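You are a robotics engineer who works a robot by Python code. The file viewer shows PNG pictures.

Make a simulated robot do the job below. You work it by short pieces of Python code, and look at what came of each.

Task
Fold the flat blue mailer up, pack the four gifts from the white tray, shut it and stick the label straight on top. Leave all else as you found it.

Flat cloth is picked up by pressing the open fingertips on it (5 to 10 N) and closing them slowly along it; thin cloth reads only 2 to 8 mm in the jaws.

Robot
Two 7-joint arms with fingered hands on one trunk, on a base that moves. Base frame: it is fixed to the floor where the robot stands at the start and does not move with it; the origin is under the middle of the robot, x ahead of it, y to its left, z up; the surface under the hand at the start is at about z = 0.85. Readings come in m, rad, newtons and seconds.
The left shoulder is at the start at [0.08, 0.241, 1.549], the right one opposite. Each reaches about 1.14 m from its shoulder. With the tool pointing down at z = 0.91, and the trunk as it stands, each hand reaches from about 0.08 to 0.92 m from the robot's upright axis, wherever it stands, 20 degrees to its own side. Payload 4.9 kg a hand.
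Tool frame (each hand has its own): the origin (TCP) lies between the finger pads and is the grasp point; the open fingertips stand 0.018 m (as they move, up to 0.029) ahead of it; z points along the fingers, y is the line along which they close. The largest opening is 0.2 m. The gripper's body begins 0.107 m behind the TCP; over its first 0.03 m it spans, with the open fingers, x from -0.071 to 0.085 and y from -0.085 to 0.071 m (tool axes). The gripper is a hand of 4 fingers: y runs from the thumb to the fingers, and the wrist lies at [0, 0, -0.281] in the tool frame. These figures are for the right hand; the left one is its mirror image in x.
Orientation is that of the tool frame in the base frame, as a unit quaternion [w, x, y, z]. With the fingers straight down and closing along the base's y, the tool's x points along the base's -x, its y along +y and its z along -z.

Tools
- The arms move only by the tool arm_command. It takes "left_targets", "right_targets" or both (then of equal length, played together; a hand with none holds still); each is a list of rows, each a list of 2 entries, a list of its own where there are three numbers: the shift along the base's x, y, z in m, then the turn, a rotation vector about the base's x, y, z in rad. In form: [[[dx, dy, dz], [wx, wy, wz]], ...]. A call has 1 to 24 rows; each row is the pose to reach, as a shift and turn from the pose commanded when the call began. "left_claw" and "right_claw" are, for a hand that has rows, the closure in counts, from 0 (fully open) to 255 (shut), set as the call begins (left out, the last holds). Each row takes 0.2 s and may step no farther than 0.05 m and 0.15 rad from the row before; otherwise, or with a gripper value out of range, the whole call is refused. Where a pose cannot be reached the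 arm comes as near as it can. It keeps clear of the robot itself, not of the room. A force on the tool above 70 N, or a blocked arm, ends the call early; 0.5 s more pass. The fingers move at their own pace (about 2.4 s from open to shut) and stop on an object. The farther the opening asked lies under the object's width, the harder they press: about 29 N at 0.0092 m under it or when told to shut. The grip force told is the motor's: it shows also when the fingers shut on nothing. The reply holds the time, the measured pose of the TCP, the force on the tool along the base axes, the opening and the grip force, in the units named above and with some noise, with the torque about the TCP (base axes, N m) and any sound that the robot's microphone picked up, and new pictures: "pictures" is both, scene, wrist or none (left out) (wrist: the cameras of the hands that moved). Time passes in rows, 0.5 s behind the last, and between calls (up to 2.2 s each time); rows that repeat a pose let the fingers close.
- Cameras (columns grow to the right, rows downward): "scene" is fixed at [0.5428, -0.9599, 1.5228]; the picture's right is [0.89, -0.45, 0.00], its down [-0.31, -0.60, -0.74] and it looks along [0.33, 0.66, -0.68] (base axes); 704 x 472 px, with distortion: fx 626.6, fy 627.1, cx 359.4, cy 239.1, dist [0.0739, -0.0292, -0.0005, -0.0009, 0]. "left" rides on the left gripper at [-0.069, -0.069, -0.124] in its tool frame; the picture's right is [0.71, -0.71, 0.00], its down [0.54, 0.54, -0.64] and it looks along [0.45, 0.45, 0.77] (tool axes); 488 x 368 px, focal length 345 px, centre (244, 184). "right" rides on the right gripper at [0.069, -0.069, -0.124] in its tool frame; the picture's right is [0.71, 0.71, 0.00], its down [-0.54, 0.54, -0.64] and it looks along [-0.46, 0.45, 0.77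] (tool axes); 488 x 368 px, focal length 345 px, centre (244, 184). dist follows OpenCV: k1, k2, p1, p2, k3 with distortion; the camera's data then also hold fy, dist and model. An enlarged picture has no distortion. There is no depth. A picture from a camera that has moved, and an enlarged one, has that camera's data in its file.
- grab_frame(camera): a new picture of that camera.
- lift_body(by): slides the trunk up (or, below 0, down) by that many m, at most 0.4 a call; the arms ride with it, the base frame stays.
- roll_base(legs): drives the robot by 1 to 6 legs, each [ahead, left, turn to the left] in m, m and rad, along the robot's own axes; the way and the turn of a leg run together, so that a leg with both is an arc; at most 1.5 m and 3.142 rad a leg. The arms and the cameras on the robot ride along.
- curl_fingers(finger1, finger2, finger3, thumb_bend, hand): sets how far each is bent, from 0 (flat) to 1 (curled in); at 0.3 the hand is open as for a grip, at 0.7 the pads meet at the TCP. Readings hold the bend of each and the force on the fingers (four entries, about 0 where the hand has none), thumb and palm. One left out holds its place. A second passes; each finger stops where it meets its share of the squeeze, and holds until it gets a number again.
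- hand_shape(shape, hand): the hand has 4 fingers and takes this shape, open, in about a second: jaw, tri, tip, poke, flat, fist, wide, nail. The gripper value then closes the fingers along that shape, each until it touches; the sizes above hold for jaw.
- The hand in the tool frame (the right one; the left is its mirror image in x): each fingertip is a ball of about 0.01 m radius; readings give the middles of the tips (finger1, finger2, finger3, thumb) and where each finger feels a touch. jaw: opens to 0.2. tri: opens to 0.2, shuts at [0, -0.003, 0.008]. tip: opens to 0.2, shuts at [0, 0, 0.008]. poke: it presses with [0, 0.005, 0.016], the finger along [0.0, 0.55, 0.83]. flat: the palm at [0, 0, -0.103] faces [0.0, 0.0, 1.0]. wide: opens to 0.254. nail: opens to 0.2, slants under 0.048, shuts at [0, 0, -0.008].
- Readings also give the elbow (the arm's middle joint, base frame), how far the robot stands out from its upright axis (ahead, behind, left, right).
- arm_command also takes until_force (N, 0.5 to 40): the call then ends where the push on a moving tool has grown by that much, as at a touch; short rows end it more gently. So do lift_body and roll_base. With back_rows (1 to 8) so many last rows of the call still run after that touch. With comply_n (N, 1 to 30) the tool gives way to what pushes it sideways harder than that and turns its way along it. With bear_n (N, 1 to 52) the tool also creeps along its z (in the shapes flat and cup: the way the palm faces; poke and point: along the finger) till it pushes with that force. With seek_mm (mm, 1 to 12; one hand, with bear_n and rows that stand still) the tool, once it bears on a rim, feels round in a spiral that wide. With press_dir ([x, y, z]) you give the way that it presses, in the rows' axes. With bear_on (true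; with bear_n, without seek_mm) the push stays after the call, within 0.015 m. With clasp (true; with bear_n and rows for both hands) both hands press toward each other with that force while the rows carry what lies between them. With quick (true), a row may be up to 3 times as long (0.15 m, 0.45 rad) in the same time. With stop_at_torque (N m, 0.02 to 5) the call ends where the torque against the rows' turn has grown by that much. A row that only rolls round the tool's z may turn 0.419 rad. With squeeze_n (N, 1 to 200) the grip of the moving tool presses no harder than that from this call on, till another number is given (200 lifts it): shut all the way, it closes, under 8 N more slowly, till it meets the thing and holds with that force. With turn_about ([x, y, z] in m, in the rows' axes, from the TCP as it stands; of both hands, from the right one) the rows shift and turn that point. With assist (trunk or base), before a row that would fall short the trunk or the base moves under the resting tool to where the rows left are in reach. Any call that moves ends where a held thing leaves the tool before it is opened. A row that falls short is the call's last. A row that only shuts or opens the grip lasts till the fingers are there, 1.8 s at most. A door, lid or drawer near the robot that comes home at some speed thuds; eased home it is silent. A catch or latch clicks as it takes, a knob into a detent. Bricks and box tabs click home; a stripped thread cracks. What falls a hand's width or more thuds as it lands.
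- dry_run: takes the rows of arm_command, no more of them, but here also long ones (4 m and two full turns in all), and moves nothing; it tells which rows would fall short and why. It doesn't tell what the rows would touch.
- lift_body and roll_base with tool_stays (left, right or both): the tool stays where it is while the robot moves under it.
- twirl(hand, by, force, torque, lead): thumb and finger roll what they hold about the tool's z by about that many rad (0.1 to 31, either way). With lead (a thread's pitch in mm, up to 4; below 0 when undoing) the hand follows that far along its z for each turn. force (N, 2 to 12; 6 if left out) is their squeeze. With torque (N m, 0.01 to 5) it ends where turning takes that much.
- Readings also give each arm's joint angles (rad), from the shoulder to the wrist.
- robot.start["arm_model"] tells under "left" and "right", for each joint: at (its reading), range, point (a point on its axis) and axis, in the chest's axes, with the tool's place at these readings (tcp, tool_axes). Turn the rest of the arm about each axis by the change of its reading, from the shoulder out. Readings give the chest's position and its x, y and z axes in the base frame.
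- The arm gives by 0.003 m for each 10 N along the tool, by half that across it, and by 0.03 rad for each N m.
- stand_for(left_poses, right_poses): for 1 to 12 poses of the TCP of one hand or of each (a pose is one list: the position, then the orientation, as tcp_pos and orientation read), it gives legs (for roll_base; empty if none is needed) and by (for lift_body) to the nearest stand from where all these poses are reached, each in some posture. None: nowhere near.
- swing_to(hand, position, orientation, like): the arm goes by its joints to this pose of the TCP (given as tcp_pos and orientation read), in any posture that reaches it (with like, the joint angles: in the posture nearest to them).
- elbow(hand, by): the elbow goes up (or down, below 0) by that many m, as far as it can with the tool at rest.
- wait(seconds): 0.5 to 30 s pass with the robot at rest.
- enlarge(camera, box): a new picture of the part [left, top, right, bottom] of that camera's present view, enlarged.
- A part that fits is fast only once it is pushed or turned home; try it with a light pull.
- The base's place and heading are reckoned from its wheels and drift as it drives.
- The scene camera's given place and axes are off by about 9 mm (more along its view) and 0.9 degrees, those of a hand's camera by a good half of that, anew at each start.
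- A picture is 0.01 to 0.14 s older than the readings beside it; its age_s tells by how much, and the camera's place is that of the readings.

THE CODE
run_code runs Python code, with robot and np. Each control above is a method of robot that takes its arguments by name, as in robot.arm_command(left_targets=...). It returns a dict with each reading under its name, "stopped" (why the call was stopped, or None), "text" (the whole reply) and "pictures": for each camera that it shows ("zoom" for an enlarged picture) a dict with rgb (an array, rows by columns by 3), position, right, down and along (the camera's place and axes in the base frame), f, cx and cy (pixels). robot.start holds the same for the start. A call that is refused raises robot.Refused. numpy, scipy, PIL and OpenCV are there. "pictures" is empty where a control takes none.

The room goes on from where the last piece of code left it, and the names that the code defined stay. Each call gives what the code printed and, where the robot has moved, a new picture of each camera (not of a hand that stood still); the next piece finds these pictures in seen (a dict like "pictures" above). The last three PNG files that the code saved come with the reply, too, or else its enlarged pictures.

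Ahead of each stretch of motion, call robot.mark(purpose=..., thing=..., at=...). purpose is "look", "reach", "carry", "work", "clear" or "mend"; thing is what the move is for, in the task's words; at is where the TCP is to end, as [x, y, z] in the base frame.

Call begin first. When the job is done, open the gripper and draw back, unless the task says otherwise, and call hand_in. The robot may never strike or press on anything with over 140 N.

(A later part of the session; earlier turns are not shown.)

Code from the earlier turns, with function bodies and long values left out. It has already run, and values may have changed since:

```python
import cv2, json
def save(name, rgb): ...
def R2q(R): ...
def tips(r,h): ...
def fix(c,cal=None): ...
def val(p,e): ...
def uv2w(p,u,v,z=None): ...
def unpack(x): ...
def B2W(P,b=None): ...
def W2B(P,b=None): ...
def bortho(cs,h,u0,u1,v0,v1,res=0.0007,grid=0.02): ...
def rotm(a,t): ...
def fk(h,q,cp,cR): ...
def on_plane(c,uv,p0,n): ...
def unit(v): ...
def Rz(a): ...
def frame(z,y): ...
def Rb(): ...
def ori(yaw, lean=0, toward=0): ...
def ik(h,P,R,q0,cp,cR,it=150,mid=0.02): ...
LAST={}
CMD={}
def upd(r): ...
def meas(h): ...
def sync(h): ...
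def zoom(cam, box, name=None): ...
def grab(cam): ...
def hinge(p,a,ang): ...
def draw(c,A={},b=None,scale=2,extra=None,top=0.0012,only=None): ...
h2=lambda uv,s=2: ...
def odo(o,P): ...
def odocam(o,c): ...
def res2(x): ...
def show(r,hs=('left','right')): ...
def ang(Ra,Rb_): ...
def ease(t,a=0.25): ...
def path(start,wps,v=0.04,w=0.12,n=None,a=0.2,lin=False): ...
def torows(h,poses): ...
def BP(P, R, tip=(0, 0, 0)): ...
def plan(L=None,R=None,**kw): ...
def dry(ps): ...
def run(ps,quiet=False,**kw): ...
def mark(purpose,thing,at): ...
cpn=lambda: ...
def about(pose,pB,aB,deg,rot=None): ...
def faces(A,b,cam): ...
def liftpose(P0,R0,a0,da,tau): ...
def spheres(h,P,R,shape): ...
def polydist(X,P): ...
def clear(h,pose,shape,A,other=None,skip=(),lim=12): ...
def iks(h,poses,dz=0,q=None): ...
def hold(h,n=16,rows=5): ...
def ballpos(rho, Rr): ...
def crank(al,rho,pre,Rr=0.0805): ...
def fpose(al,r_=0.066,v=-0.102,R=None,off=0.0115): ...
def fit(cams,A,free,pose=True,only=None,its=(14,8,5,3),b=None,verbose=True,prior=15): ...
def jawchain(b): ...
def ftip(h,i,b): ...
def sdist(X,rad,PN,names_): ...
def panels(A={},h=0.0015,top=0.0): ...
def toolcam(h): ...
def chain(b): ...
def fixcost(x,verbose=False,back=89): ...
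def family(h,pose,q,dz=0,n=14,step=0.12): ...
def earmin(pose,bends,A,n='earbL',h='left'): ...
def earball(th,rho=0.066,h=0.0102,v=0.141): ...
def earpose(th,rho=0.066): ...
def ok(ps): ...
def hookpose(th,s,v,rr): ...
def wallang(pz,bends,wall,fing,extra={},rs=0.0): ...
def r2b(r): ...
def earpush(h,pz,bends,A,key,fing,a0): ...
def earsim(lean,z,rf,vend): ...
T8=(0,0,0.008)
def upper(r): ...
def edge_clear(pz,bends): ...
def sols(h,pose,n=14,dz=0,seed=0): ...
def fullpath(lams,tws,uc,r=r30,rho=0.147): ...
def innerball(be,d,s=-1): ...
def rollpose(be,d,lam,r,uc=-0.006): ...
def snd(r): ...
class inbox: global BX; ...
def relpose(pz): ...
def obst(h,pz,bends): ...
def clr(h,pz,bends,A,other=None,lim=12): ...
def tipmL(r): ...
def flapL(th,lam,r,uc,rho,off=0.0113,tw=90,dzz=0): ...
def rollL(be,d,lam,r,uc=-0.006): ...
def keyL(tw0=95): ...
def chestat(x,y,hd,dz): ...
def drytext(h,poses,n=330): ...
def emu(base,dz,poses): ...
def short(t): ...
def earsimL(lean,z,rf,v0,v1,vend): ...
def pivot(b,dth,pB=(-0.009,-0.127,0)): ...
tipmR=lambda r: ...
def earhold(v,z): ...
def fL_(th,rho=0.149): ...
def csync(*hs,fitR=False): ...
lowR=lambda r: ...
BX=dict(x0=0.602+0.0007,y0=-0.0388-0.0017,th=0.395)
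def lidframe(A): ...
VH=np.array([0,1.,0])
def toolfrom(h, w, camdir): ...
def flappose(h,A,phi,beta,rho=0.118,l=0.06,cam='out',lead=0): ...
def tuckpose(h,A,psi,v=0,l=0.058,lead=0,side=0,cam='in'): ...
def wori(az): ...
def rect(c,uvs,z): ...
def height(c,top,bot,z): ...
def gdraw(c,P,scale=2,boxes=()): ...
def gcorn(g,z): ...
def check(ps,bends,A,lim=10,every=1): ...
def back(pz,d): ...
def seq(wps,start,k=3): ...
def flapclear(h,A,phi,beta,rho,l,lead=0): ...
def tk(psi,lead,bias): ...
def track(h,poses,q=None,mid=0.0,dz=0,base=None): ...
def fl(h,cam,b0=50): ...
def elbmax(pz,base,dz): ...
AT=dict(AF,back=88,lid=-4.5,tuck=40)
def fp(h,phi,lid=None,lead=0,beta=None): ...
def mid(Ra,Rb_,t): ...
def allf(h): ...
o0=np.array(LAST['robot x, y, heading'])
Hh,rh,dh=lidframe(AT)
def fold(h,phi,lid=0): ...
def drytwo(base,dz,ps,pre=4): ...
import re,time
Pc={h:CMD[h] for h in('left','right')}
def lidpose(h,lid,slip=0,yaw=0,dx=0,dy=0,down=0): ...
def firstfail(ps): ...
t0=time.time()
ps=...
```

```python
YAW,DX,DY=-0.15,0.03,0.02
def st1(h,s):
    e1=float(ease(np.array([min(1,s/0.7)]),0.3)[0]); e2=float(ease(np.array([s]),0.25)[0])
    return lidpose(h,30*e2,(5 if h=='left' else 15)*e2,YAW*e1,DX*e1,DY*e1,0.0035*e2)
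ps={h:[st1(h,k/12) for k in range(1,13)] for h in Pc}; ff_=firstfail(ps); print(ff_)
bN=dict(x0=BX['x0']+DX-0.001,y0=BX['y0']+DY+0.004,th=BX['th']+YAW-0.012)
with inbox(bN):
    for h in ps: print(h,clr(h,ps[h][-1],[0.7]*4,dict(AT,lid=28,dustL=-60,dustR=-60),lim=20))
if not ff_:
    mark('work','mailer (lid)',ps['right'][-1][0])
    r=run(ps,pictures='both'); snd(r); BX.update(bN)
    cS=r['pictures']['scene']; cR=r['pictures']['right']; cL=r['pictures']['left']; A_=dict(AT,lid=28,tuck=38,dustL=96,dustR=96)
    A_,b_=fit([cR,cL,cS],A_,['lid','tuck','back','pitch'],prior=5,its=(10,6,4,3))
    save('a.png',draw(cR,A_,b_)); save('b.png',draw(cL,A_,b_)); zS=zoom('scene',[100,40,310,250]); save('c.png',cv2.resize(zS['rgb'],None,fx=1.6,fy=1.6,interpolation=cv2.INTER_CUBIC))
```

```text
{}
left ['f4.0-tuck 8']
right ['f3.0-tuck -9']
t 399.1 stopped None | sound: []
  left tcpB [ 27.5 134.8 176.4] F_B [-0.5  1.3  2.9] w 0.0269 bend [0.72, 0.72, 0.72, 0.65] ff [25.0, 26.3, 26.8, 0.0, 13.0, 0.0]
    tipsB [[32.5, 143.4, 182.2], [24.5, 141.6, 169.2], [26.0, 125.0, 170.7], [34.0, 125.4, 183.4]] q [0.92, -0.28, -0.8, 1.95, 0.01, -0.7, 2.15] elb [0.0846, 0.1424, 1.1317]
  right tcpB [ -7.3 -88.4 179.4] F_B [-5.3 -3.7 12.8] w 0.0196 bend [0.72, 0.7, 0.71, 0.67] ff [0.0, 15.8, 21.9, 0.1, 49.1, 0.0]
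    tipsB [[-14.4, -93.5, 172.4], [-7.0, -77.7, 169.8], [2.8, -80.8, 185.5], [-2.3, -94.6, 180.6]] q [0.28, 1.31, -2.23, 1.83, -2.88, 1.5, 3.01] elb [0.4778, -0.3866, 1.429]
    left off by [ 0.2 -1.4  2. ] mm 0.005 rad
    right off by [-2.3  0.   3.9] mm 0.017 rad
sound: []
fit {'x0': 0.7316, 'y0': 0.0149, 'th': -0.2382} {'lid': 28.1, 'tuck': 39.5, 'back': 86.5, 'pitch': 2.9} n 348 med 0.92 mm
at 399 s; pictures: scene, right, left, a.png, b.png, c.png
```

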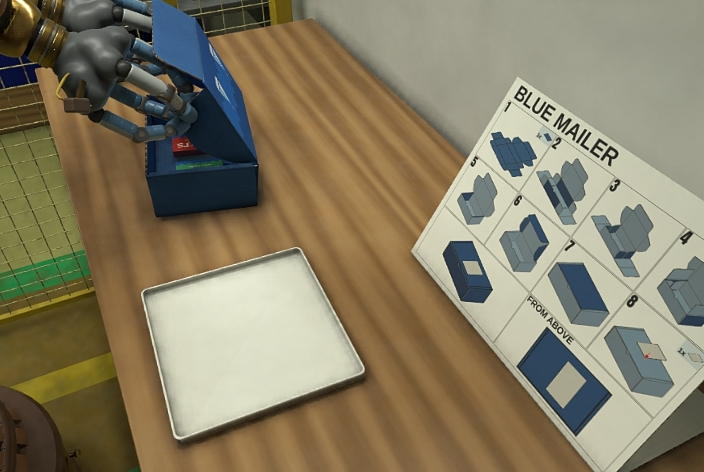

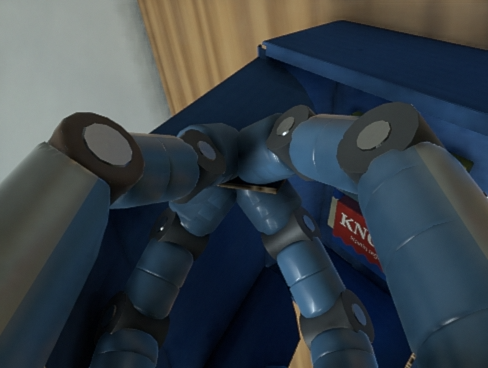

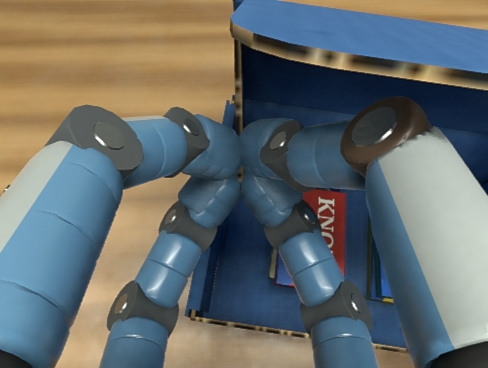

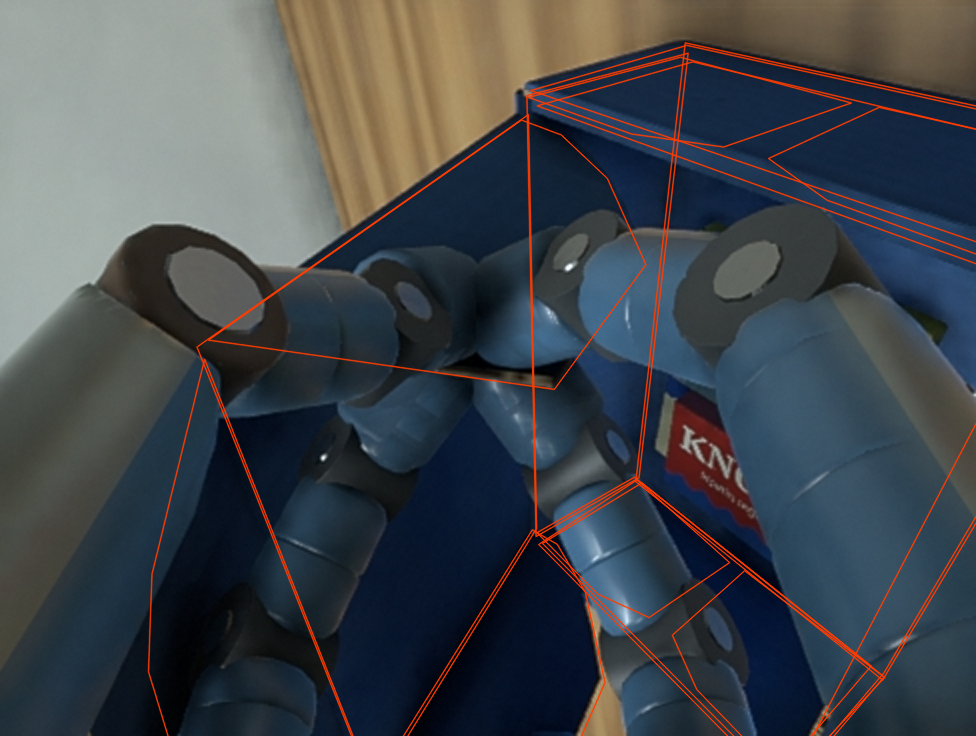

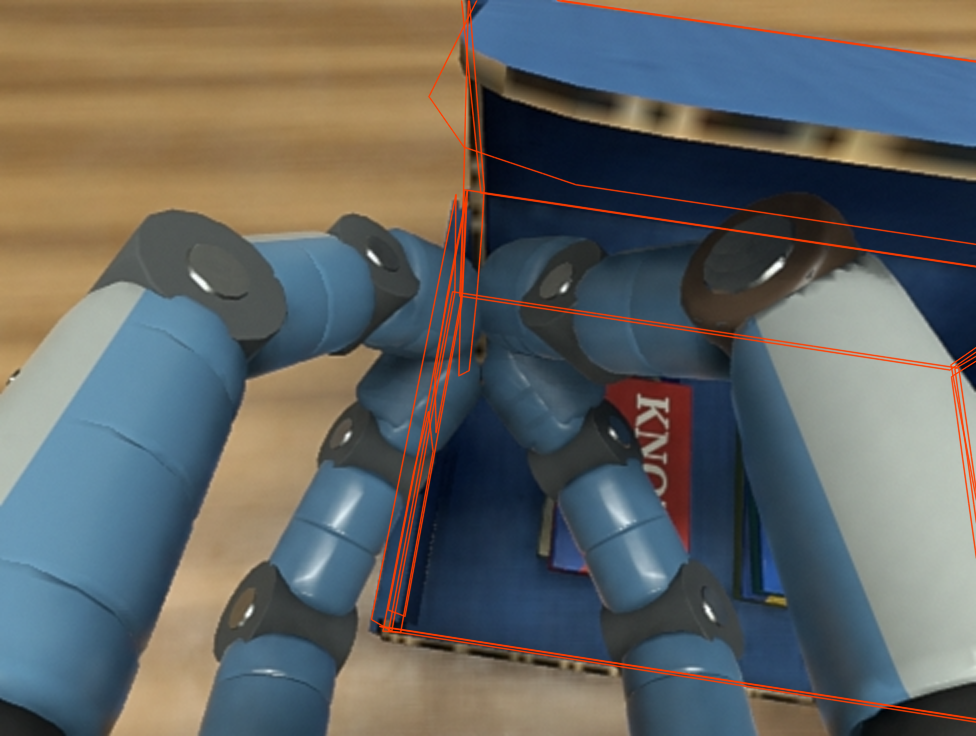

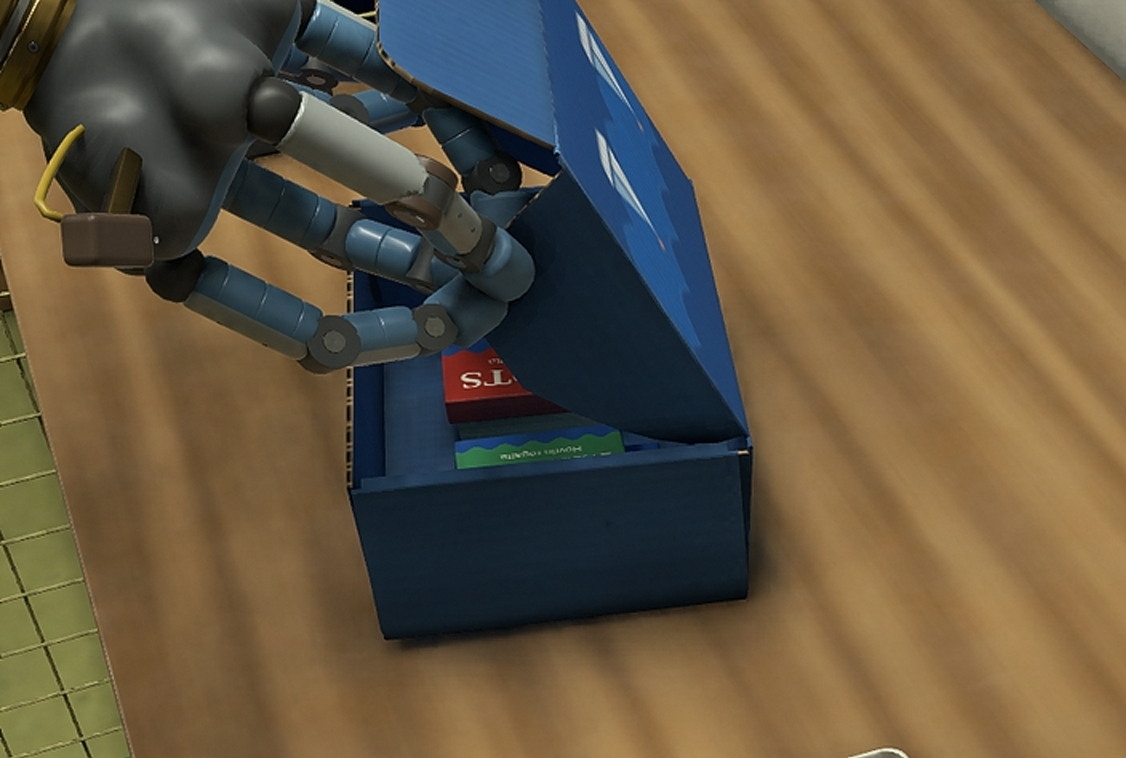

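```python
z1=zoom('scene',[205,135,275,185],'a.png'); z2_=zoom('right',[240,15,380,120]); z3=zoom('left',[190,70,290,150])
def br(z,k=2.2): return np.clip(255*(z['rgb']/255.)**(1/k*1.3),0,255).astype(np.uint8)
save('a.png',cv2.resize(br(z1),None,fx=1.5,fy=1.5,interpolation=cv2.INTER_CUBIC)); save('b.png',cv2.resize(br(z2_),None,fx=2,fy=2,interpolation=cv2.INTER_CUBIC)); save('c.png',cv2.resize(br(z3),None,fx=2,fy=2,interpolation=cv2.INTER_CUBIC))
print(r['right_touch'],r['left_touch'],r['right_torque'] if 'right_torque' in r else [k for k in r if 'orque' in k])
```

```text
[None, [0.0029, 0.0102, 0.0046], [-0.0099, -0.0039, 0.0066], [-0.0015, -0.0033, 0.0046]] [[-0.0056, -0.001, 0.0027], [0.0006, 0.0064, 0.003], [0.0068, 0.0008, 0.0053], [-0.0008, -0.0076, 0.0019]] []
at 399 s; pictures: a.png, b.png, c.png
```

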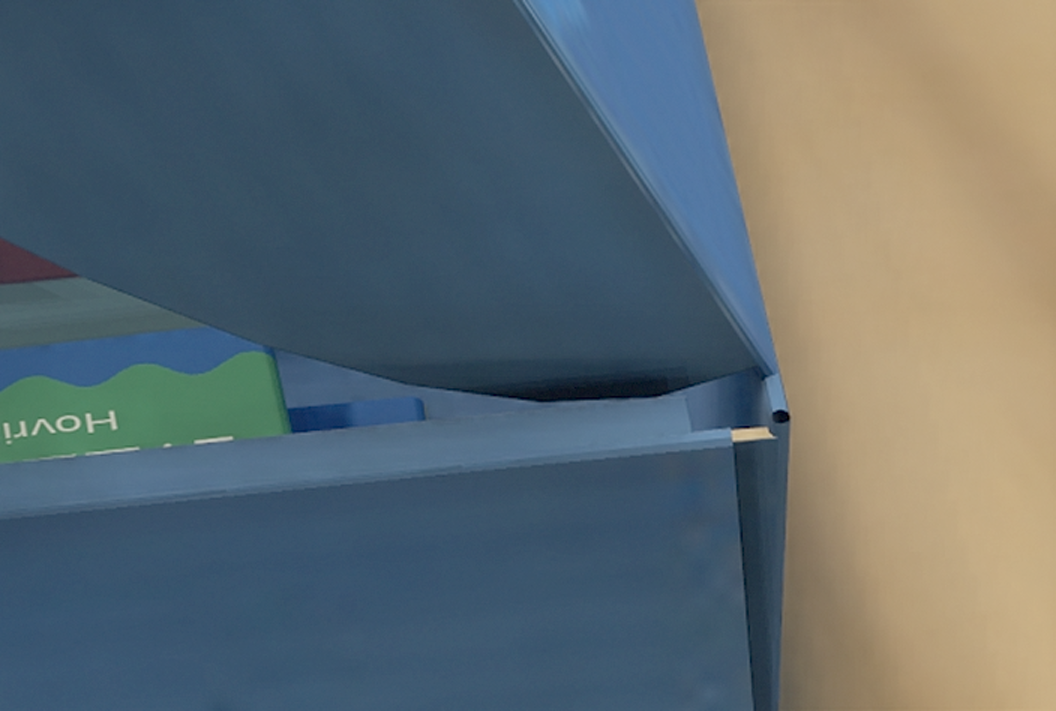

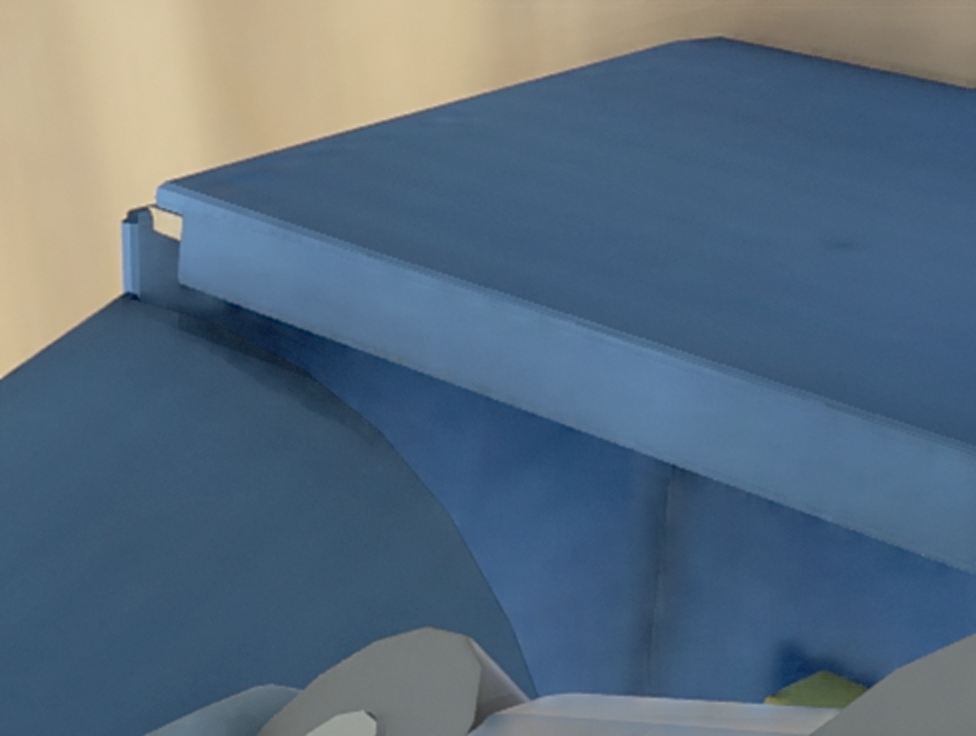

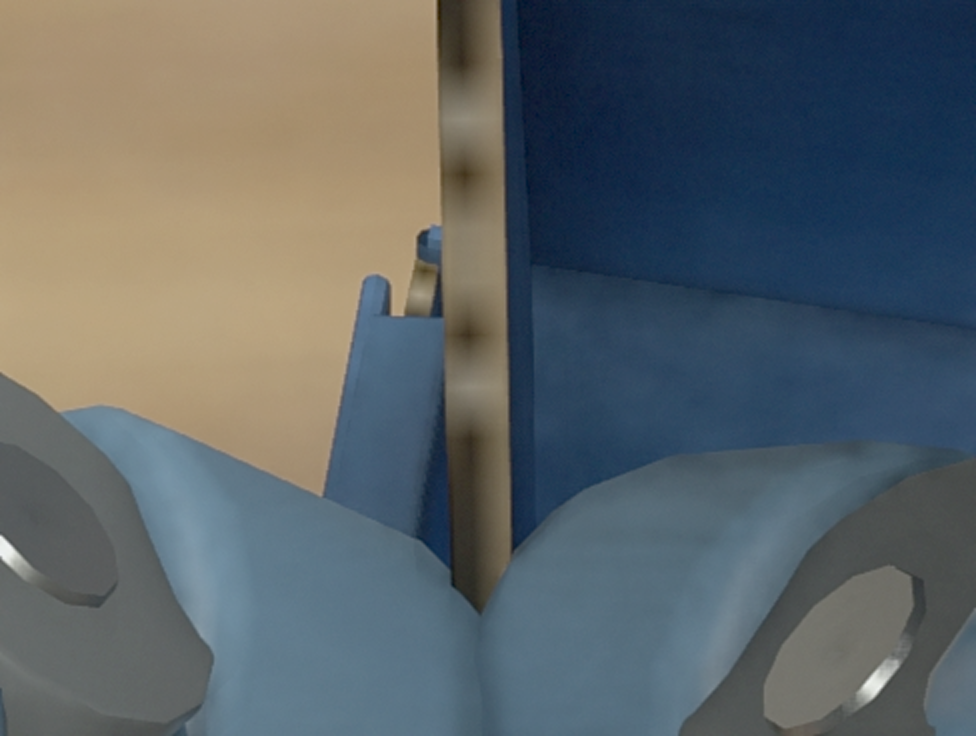

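```python
def st2(h,lid,slipL,slipR,down=0.002,dy=0,dx=0,yaw=0): return lidpose(h,lid,slipL if h=='left' else slipR,YAW+yaw,DX+dx,DY+dy,down)
for extra,dy,dx in((0,0,0),(2,0,0),(0,0.02,0),(0,0.02,0.01)):
    ps={h:[st2(h,30+2*k,5+0.2*k,15+2*k+extra*min(1,k/2),0.003,dy*k/6,dx*k/6) for k in range(1,7)] for h in Pc}; print(extra,dy,dx,firstfail(ps))
X,rad,N=spheres('right',*meas('right'),[0.71]*4)
with inbox(b_):
    for tk_ in(25,30,35,40): print(tk_,[x for x in clear('right',meas('right'),[0.71]*4,dict(A_,tuck=tk_)) if 'tuck' in x])
```

```text
0 0 0 {}
2 0 0 {}
0 0.02 0 {}
0 0.02 0.01 {}
25 []
30 ['f3.0-tuck 9']
35 ['f3.0-tuck 2']
40 ['f3.0-tuck -4']
at 399 s; pictures: scene
```

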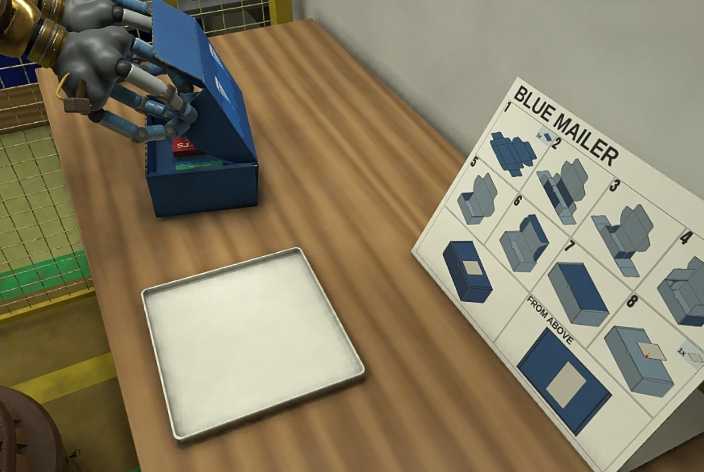

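```python
ps={h:[st2(h,30+7*s,5,15+6.5*s,0.0035-0.0015*s,0.004*s,-0.002*s) for s in (0.15,0.45,0.8,1.0)] for h in Pc}; ff_=firstfail(ps); print(ff_)
if not ff_:
    r=run(ps,pictures='both'); snd(r)
    cS=r['pictures']['scene']; cR=r['pictures']['right']; cL=r['pictures']['left']
    A_,b_=fit([cR,cL,cS],dict(A_,lid=35,tuck=25),['lid','tuck','back','pitch'],b=dict(b_,y0=b_['y0']+0.003),prior=5,its=(10,6,4,3))
    z1=zoom('scene',[140,110,275,225]); save('a.png',cv2.resize(br(z1),None,fx=1.5,fy=1.5,interpolation=cv2.INTER_CUBIC)); save('b.png',draw(cL,A_,b_))
```

```text
{}
t 400.3 stopped None | sound: []
  left tcpB [-27.1 128.1 142.7] F_B [1.1 2.2 9.1] w 0.0268 bend [0.72, 0.72, 0.72, 0.65] ff [0.0, 26.7, 26.1, 0.0, 14.9, 0.0]
    tipsB [[-24.1, 137.0, 148.1], [-29.6, 134.5, 135.8], [-26.6, 117.8, 138.1], [-20.3, 120.2, 151.3]] q [0.79, -0.3, -0.58, 1.85, 0.42, -0.5, 1.87] elb [0.0663, 0.1554, 1.1337]
  right tcpB [ -31.7 -100.5  160.1] F_B [-0.9 -3.8  1.1] w 0.0191 bend [0.72, 0.7, 0.71, 0.67] ff [0.0, 14.1, 23.1, 0.1, 46.3, 0.0]
    tipsB [[-37.7, -105.4, 153.5], [-33.6, -89.0, 150.2], [-22.2, -90.6, 166.2], [-25.8, -105.8, 161.6]] q [0.22, 1.26, -2.22, 1.78, -2.87, 1.55, 3.0] elb [0.478, -0.3548, 1.4102]
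    left off by [-0.   0.9  6. ] mm 0.01 rad
    right off by [-1.7 -1.8 -0.2] mm 0.014 rad
sound: []
fit {'x0': 0.7463, 'y0': 0.0234, 'th': -0.2591} {'lid': 43.1, 'tuck': 32.6, 'back': 87.4, 'pitch': 3.1} n 293 med 1.07 mm
at 400 s; pictures: scene, right, left, a.png, b.png
```

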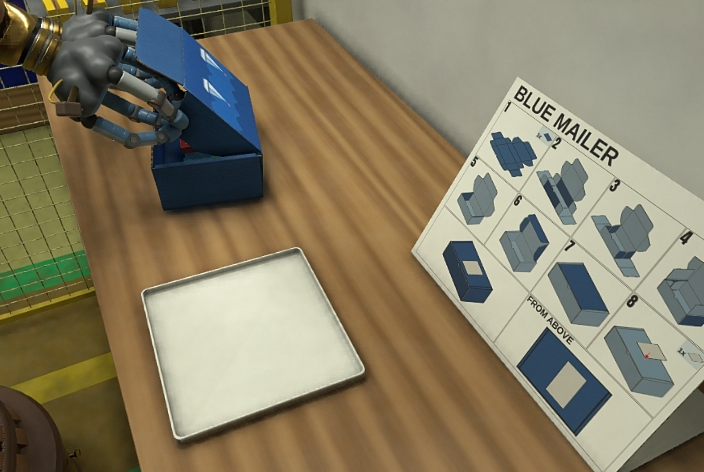

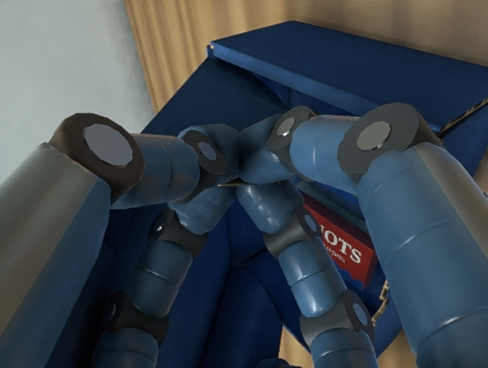

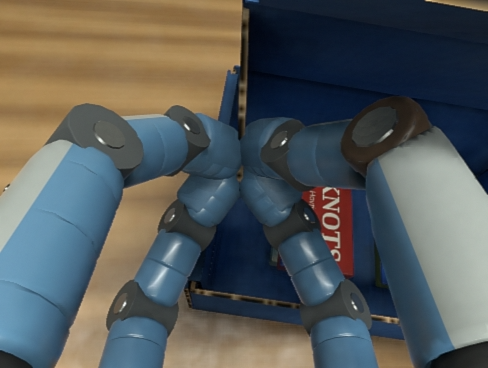

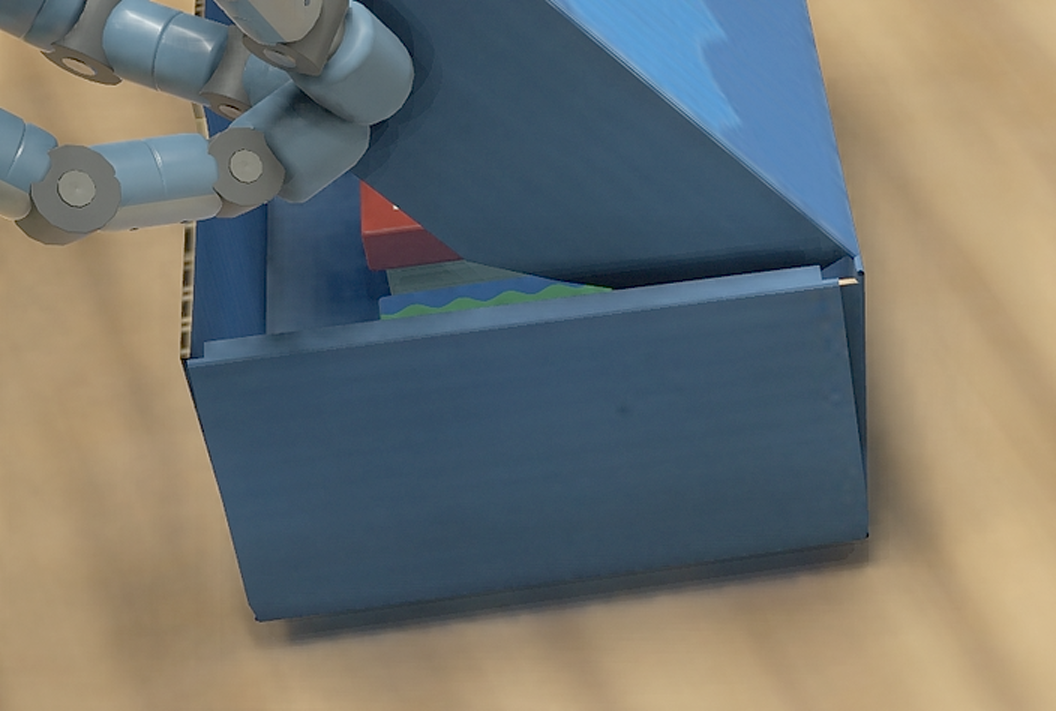

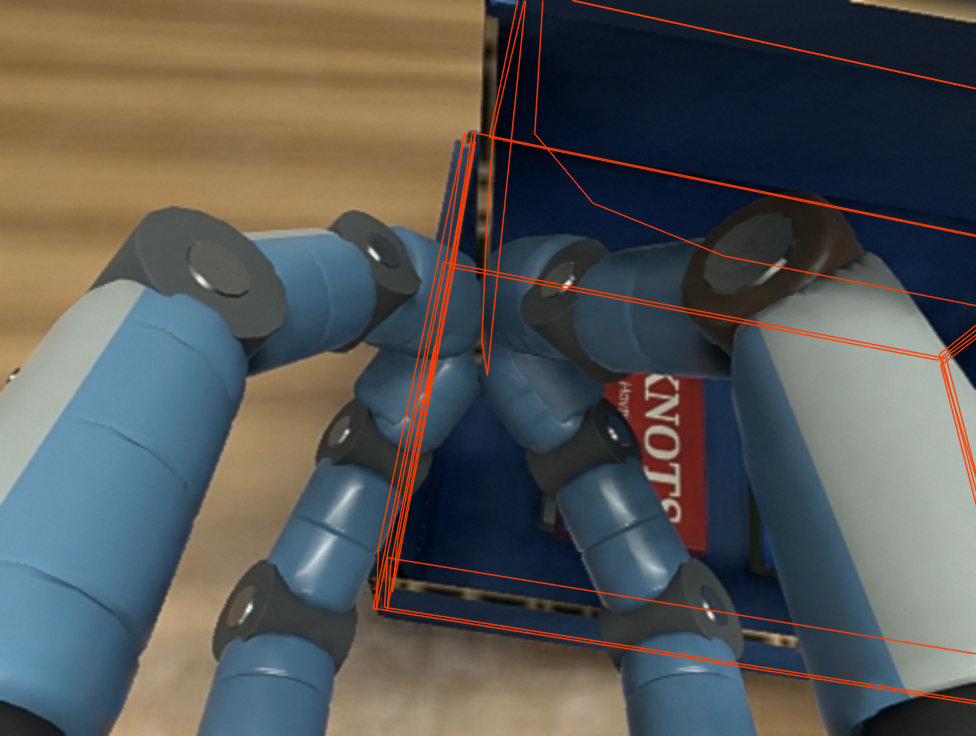

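```python
A1=dict(A_,lid=40,tuck=25,tilt=-4,pitch=1,dz=9,dustL=97,dustR=97)
for s_ in(-4,):
    A2,b2=fit([cR,cL,cS],dict(A1,tilt=s_),['lid','tuck','back','pitch','tilt','dz'],b=b_,prior=6,its=(10,6,4,3))
save('a.png',draw(cR,A2,b2)); save('b.png',draw(cL,A2,b2)); zS=zoom('scene',[110,0,300,225]); save('c.png',draw(zS,A2,b2,scale=1.5))
print((panels(A2)['base']*1e3).round(1))
for h in Pc: print(h,meas(h)[0],CMD[h][0].round(4),(W2B(tips(r,h),b2).mean(0)*1e3).round(1))
```

```text
fit {'x0': 0.7473, 'y0': 0.0218, 'th': -0.2512} {'lid': 42.8, 'tuck': 17.1, 'back': 87.0, 'pitch': 1.5, 'tilt': -2.7, 'dz': 7.3} n 351 med 1.00 mm
[[ -82.4 -130.7   19.2]
 [  82.5 -130.9   15. ]
 [  82.5  130.9    2.7]
 [ -82.4  131.1    6.9]]
left [0.7387 0.1454 0.9932] [0.7385 0.1445 0.9872] [-37.1 117.  143.3]
right [ 0.6874 -0.0774  1.0106] [ 0.6894 -0.076   1.0108] [ -31.6 -108.   157.9]
at 400 s; pictures: a.png, b.png, c.png
```

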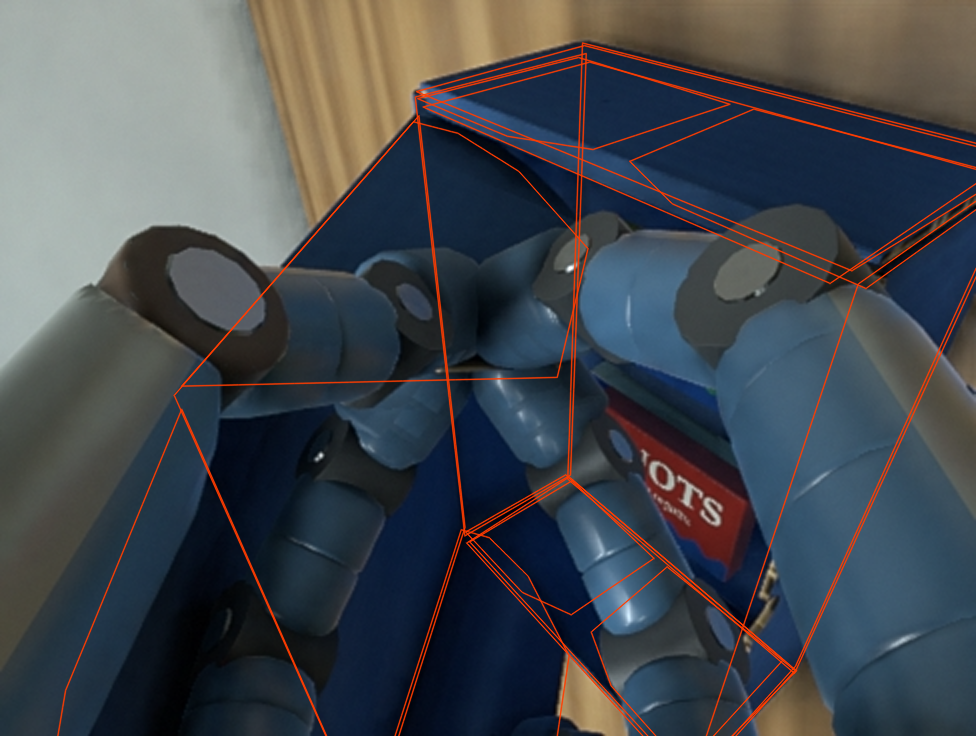

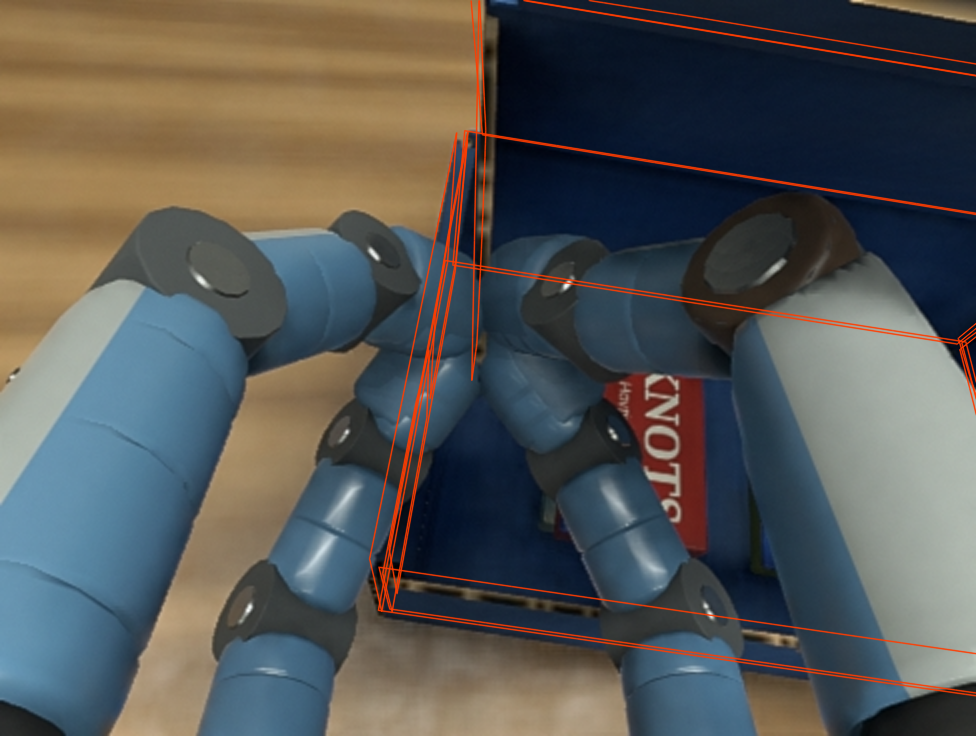

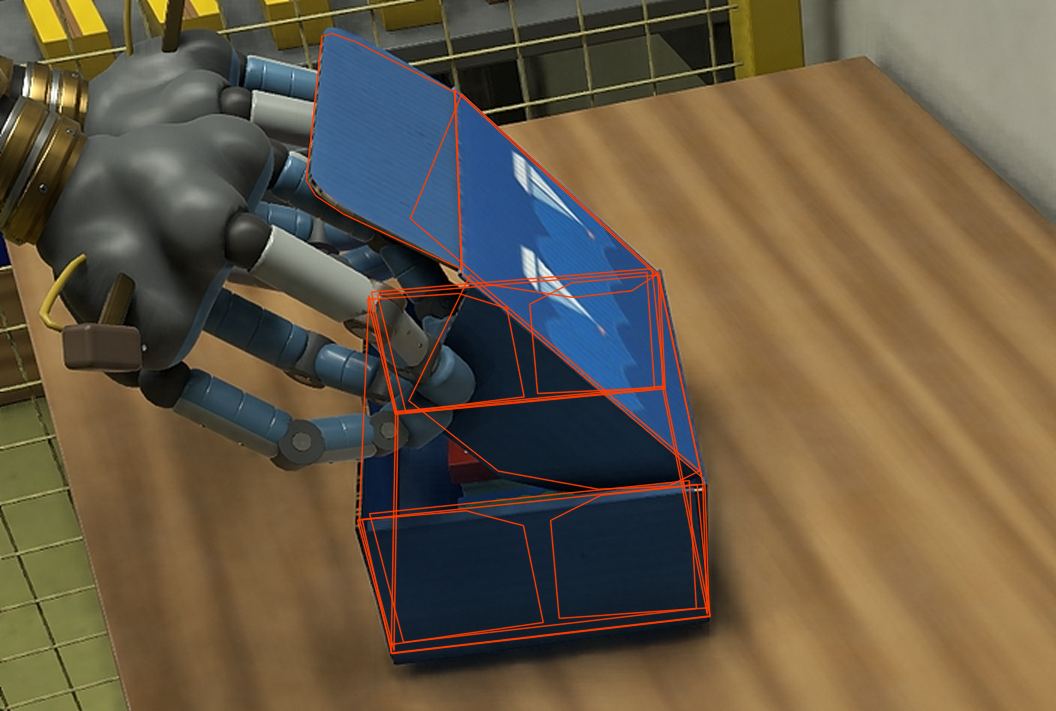

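```python
BX.update(x0=0.747,y0=0.0215,th=-0.251); AC=dict(AT,back=87,lid=43,tuck=35,dustL=92,dustR=90)
lev={}
for h in Pc:
    P,R=about(CMD[h],[0,0.131,0],[1,0,0],2.9,rot=0 if h=='right' else None); lev[h]=(P+[0,0,0.004 if h=='left' else 0.0],R)
ps={h:path(CMD[h],[lev[h]],n=3) for h in Pc}; print(firstfail(ps),[(W2B(lev[h][0])*1e3).round(1) for h in Pc])
def lidpt(A,rho,off,v=0): Hh_,rh_,dh_=lidframe(A); return Hh_+rho*rh_-off*dh_+v*VH
def Rlid(A,rho,off=0.0125,lean=12,a=0.053,yaw=135):
    R=ori(yaw,lean,180); f=np.array([-np.cos(np.radians(lean)),0,-np.sin(np.radians(lean))])
    return BP(lidpt(A,rho,off)-a*f,R,T8)
P_,R_=lev['right']; Zb=lambda d:Rz(np.radians(d)); ub=Rb()[:,0]; vb=Rb()[:,1]; up_=np.array([0,0,1.])
for lean in(20,10,0):
    Pl=Rlid(AC,0.135,0.03,lean)
    W=[(P_-0.024*ub+0.004*up_-0.004*vb,Zb(6)@R_),(P_-0.04*ub-0.07*vb+0.02*up_,Zb(22)@R_),(B2W([-0.03,-0.215,0.255]),mid(Zb(25)@R_,Pl[1],0.45)),(B2W([0.05,-0.09,0.275]),mid(Zb(25)@R_,Pl[1],0.9)),Pl]
    pr=path(lev['right'],W,v=0.04,w=0.14); tail=[Rlid(dict(AC,lid=l_),0.135,lean=lean) for l_ in(43,55,68,80,93)]
    print(lean,len(pr),firstfail({'right':[lev['right']]+pr+tail}))
    for o in track('right',[lev['right']]+pr+tail,mid=0.004)[2::4]: print('    ',o[0].round(2),'%.3f %.2f'%(o[1],o[2]),o[3].round(2))
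```

```text
{} [array([-38.8, 110.1, 139.9]), array([ -31.6, -116.5,  148. ])]
20 15 {'r': (3, 'joint 5, 7 at its end ')}
     [ 0.23  1.3  -2.3   1.84 -2.86  1.48  3.  ] 0.016 0.00 [ 0.48 -0.36  1.42]
     [ 0.61  1.49 -2.27  2.14 -2.86  1.18  2.72] 0.004 0.00 [ 0.42 -0.52  1.51]
     [ 0.45  1.37 -1.82  1.75 -2.28  1.31  2.3 ] 0.000 0.58 [ 0.46 -0.45  1.47]
     [ 0.13  1.31 -1.74  1.29 -2.13  1.28  2.21] 0.000 0.73 [ 0.5  -0.31  1.45]
     [ 0.12  1.24 -1.79  1.35 -2.22  1.27  2.33] 0.000 0.64 [ 0.49 -0.31  1.41]
10 15 {'r': (3, 'joint 5, 7 at its end ')}
     [ 0.23  1.3  -2.3   1.84 -2.86  1.48  3.  ] 0.016 0.00 [ 0.48 -0.36  1.42]
     [ 0.62  1.52 -2.24  2.13 -2.78  1.14  2.68] 0.000 0.08 [ 0.42 -0.52  1.52]
     [ 0.42  1.42 -1.81  1.65 -2.05  1.27  2.2 ] 0.000 0.74 [ 0.47 -0.44  1.49]
     [ 0.07  1.33 -1.72  1.11 -1.89  1.27  2.03] 0.000 0.74 [ 0.5  -0.29  1.46]
     [ 0.08  1.26 -1.77  1.2  -1.98  1.24  2.15] 0.000 0.77 [ 0.49 -0.29  1.42]
0 16 {'r': (4, 'joint 5, 7 at its end ')}
     [ 0.23  1.3  -2.3   1.83 -2.86  1.49  3.  ] 0.015 0.00 [ 0.48 -0.36  1.42]
     [ 0.61  1.48 -2.27  2.12 -2.84  1.14  2.69] 0.000 0.02 [ 0.42 -0.52  1.5 ]
     [ 0.48  1.43 -1.83  1.69 -1.97  1.24  2.12] 0.000 0.73 [ 0.45 -0.47  1.5 ]
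     [ 0.05  1.35 -1.7   0.96 -1.7   1.33  1.85] 0.000 0.68 [ 0.5  -0.28  1.46]
     [ 0.    1.28 -1.71  0.94 -1.73  1.29  1.89] 0.000 0.72 [ 0.5  -0.26  1.44]
at 400 s; pictures: scene
```

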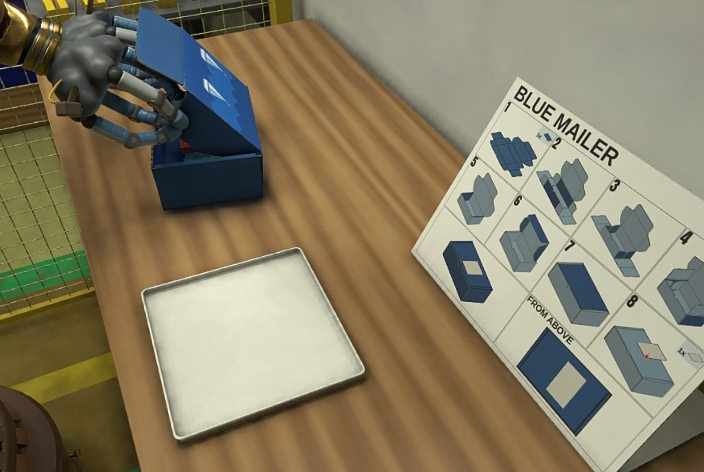

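```python
Pl=Rlid(AC,0.135,0.028,15)
def exitpath(roll,pit,yw):
    rz=lambda d:Rz(np.radians(d)); pm=lambda d:rotm(vb,np.radians(d))
    W=[(P_-0.022*ub+0.004*up_-0.009*vb,Zb(yw*0.3)@pm(pit*0.4)@R_@rz(roll*0.35)),(P_-0.04*ub-0.07*vb+0.022*up_,Zb(yw)@pm(pit)@R_@rz(roll))]
    W+=[(B2W([-0.035,-0.215,0.25]),mid(W[-1][1],Pl[1],0.45)),(B2W([0.045,-0.1,0.275]),mid(W[-1][1],Pl[1],0.9)),Pl]
    return path(lev['right'],W,v=[0.015,0.035,0.04,0.04,0.035],w=0.13)
for roll,pit,yw in((20,0,10),(-20,0,10),(0,8,0),(20,8,0),(-20,8,0),(0,8,-10)):
    pr=exitpath(roll,pit,yw); print(roll,pit,yw,len(pr),firstfail({'right':[lev['right']]+pr}))
```

```text
20 0 10 16 {'r': (4, 'joint 5, 7 at its end ')}
-20 0 10 17 {}
0 8 0 16 {}
20 8 0 16 {'r': (5, 'joint 5, 7 at its end ')}
-20 8 0 16 {}
0 8 -10 16 {}
at 400 s; pictures: scene
```

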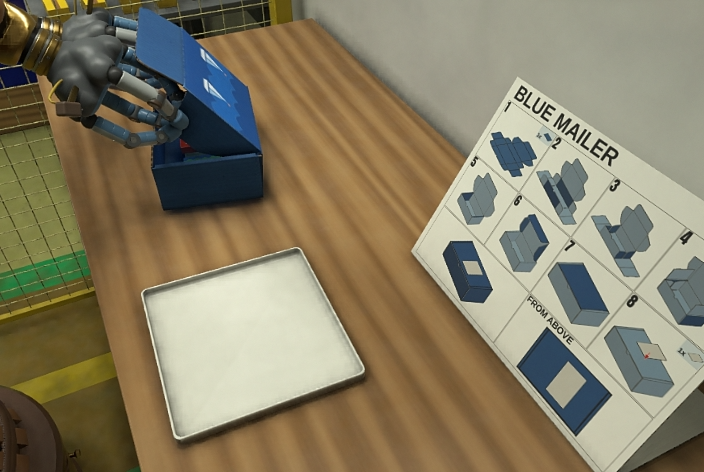

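```python
def exitW(roll,pit,yw):
    rz=lambda d:Rz(np.radians(d)); pm=lambda d:rotm(vb,np.radians(d))
    W=[(P_-0.022*ub+0.002*up_-0.009*vb,Zb(yw*0.3)@pm(pit*0.4)@R_@rz(roll*0.35)),(P_-0.04*ub-0.065*vb+0.010*up_,Zb(yw)@pm(pit)@R_@rz(roll))]
    return W+[(B2W([-0.05,-0.225,0.21]),mid(W[-1][1],Pl[1],0.25))]
best=None
for roll,pit,yw in((-20,0,10),(-14,3,8),(-8,6,5)):
    pe=path(lev['right'],exitW(roll,pit,yw),v=[0.012,0.03,0.035],w=0.13); f_=firstfail({'right':[lev['right']]+pe})
    print(roll,pit,yw,f_,[[x.split('-')[1] for x in clear('right',p,[0.65]*4,dict(AC,tuck=17),lim=8) if 'dustR' not in x] for p in pe])
    if not f_ and best is None: best=pe
mark('mend','mailer',lev['right'][0])
r=run({h:path(CMD[h],[lev[h]],n=3) for h in Pc},pictures='none'); snd(r)
```

```text
-20 0 10 {'r': (7, 'joint 3, 5, 7 at its end ')} [['lid 6', 'tuck '], ['tuck '], ['tuck 7'], [], [], [], [], [], []]
-14 3 8 {} [['lid 6', 'tuck '], ['tuck '], ['tuck 5'], [], [], [], [], []]
-8 6 5 {} [['lid 5', 'tuck '], ['tuck '], ['tuck 2'], [], [], [], [], []]
t 401.4 stopped None | sound: []
  left tcpB [-38.3 111.1 143. ] F_B [1.9 2.8 3.1] w 0.0267 bend [0.72, 0.72, 0.72, 0.65] ff [0.1, 27.5, 27.0, 0.0, 12.0, 0.0]
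    tipsB [[-35.7, 119.8, 148.8], [-40.5, 118.4, 135.2], [-37.4, 101.1, 137.9], [-31.1, 103.2, 151.2]] q [0.8, -0.31, -0.61, 1.85, 0.35, -0.48, 1.88] elb [0.0642, 0.1468, 1.1334]
  right tcpB [ -33.  -118.3  150.5] F_B [-2.4 -3.4  4.8] w 0.0191 bend [0.72, 0.7, 0.7, 0.67] ff [0.0, 16.5, 21.0, 0.0, 47.7, 0.0]
    tipsB [[-38.1, -124.0, 144.5], [-35.4, -106.9, 140.6], [-23.9, -108.0, 156.7], [-26.9, -123.3, 152.0]] q [0.22, 1.26, -2.24, 1.78, -2.88, 1.53, 3.02] elb [0.4778, -0.3615, 1.4083]
    left off by [0.5 0.9 3.1] mm 0.005 rad
    right off by [-1.5 -1.8  2.5] mm 0.016 rad
sound: []
at 401 s; pictures: scene, right, left
```

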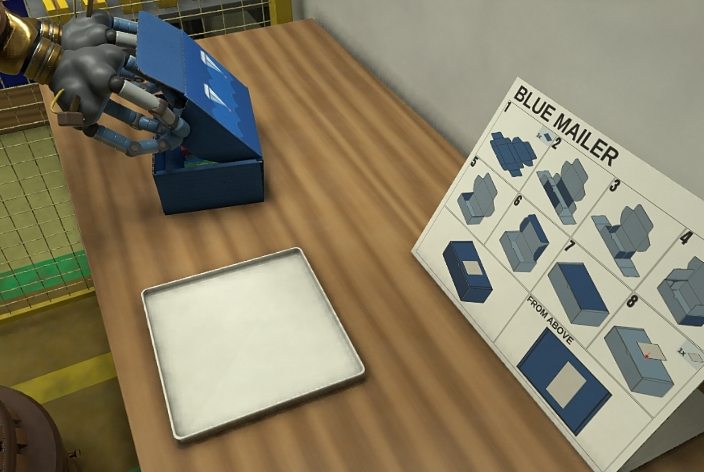

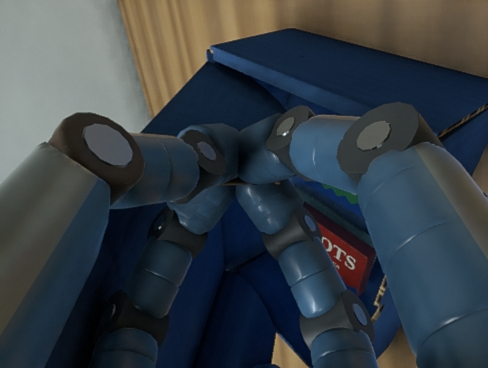

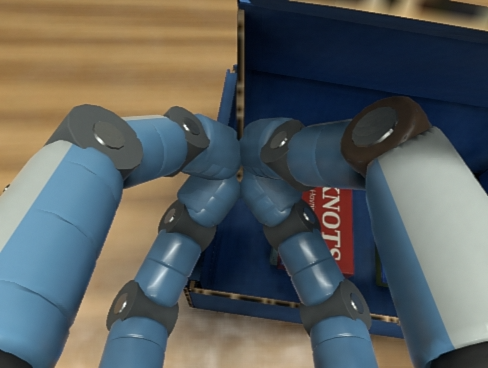

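```python
mark('clear','mailer (dust flap)',best[-1][0])
r=run({'right':best},right_claw=238,pictures='both'); snd(r); show(r,('left',))
cS=r['pictures']['scene']; cR=r['pictures']['right']; cL=grab('left')
A_,b_=fit([cR,cL,cS],dict(AC,tuck=33,dustR=89,dustL=98),['lid','tuck','back','pitch'],b=dict(BX,y0=0.02),prior=6,its=(10,6,4,3))
save('a.png',draw(cR,A_,b_)); save('b.png',draw(cL,A_,b_)); zS=zoom('scene',[110,0,300,225]); save('c.png',draw(zS,A_,b_,scale=1.5))
```

```text
t 403.1 stopped stopped in row 7 (right hand): the held thing left the tool; the commanded pose is now the measured one | sound: []
  right tcpB [ -71.5 -165.7  159.9] F_B [-0.2  2.3  0.9] w 0.0161 bend [0.67, 0.68, 0.66, 0.66] ff [0.0, 0.0, 0.1, 0.1, 0.0, 0.0]
    tipsB [[-70.6, -182.0, 146.3], [-76.3, -161.5, 144.8], [-61.1, -147.4, 160.1], [-54.6, -173.9, 166.3]] q [0.23, 1.46, -2.47, 1.99, -2.89, 1.41, 2.96] elb [0.4951, -0.3751, 1.4887]
    right off by [-21.5  59.3 -50.1] mm 0.169 rad
sound: ['stopped in row 7 (right hand): the held thing left the tool; the commanded pose is now the measured one']
t 403.1 stopped stopped in row 7 (right hand): the held thing left the tool; the commanded pose is now the measured one | sound: []
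  left tcpB [-42.   90.3 142.8] F_B [ 0.5 -3.9  3.4] w 0.0274 bend [0.72, 0.72, 0.72, 0.65] ff [26.4, 27.5, 16.6, 0.0, 25.7, 0.1]
    tipsB [[-37.5, 98.2, 150.9], [-42.8, 99.3, 137.2], [-42.5, 81.7, 138.3], [-35.0, 81.7, 152.0]] q [0.76, -0.32, -0.59, 1.86, 0.39, -0.5, 1.83] elb [0.061, 0.1478, 1.1359]
fit {'x0': 0.7319, 'y0': 0.0028, 'th': -0.3318} {'lid': 43.3, 'tuck': 26.3, 'back': 85.5, 'pitch': -1.3} n 309 med 0.96 mm
at 403 s; pictures: scene, right, left, a.png, b.png, c.png
```

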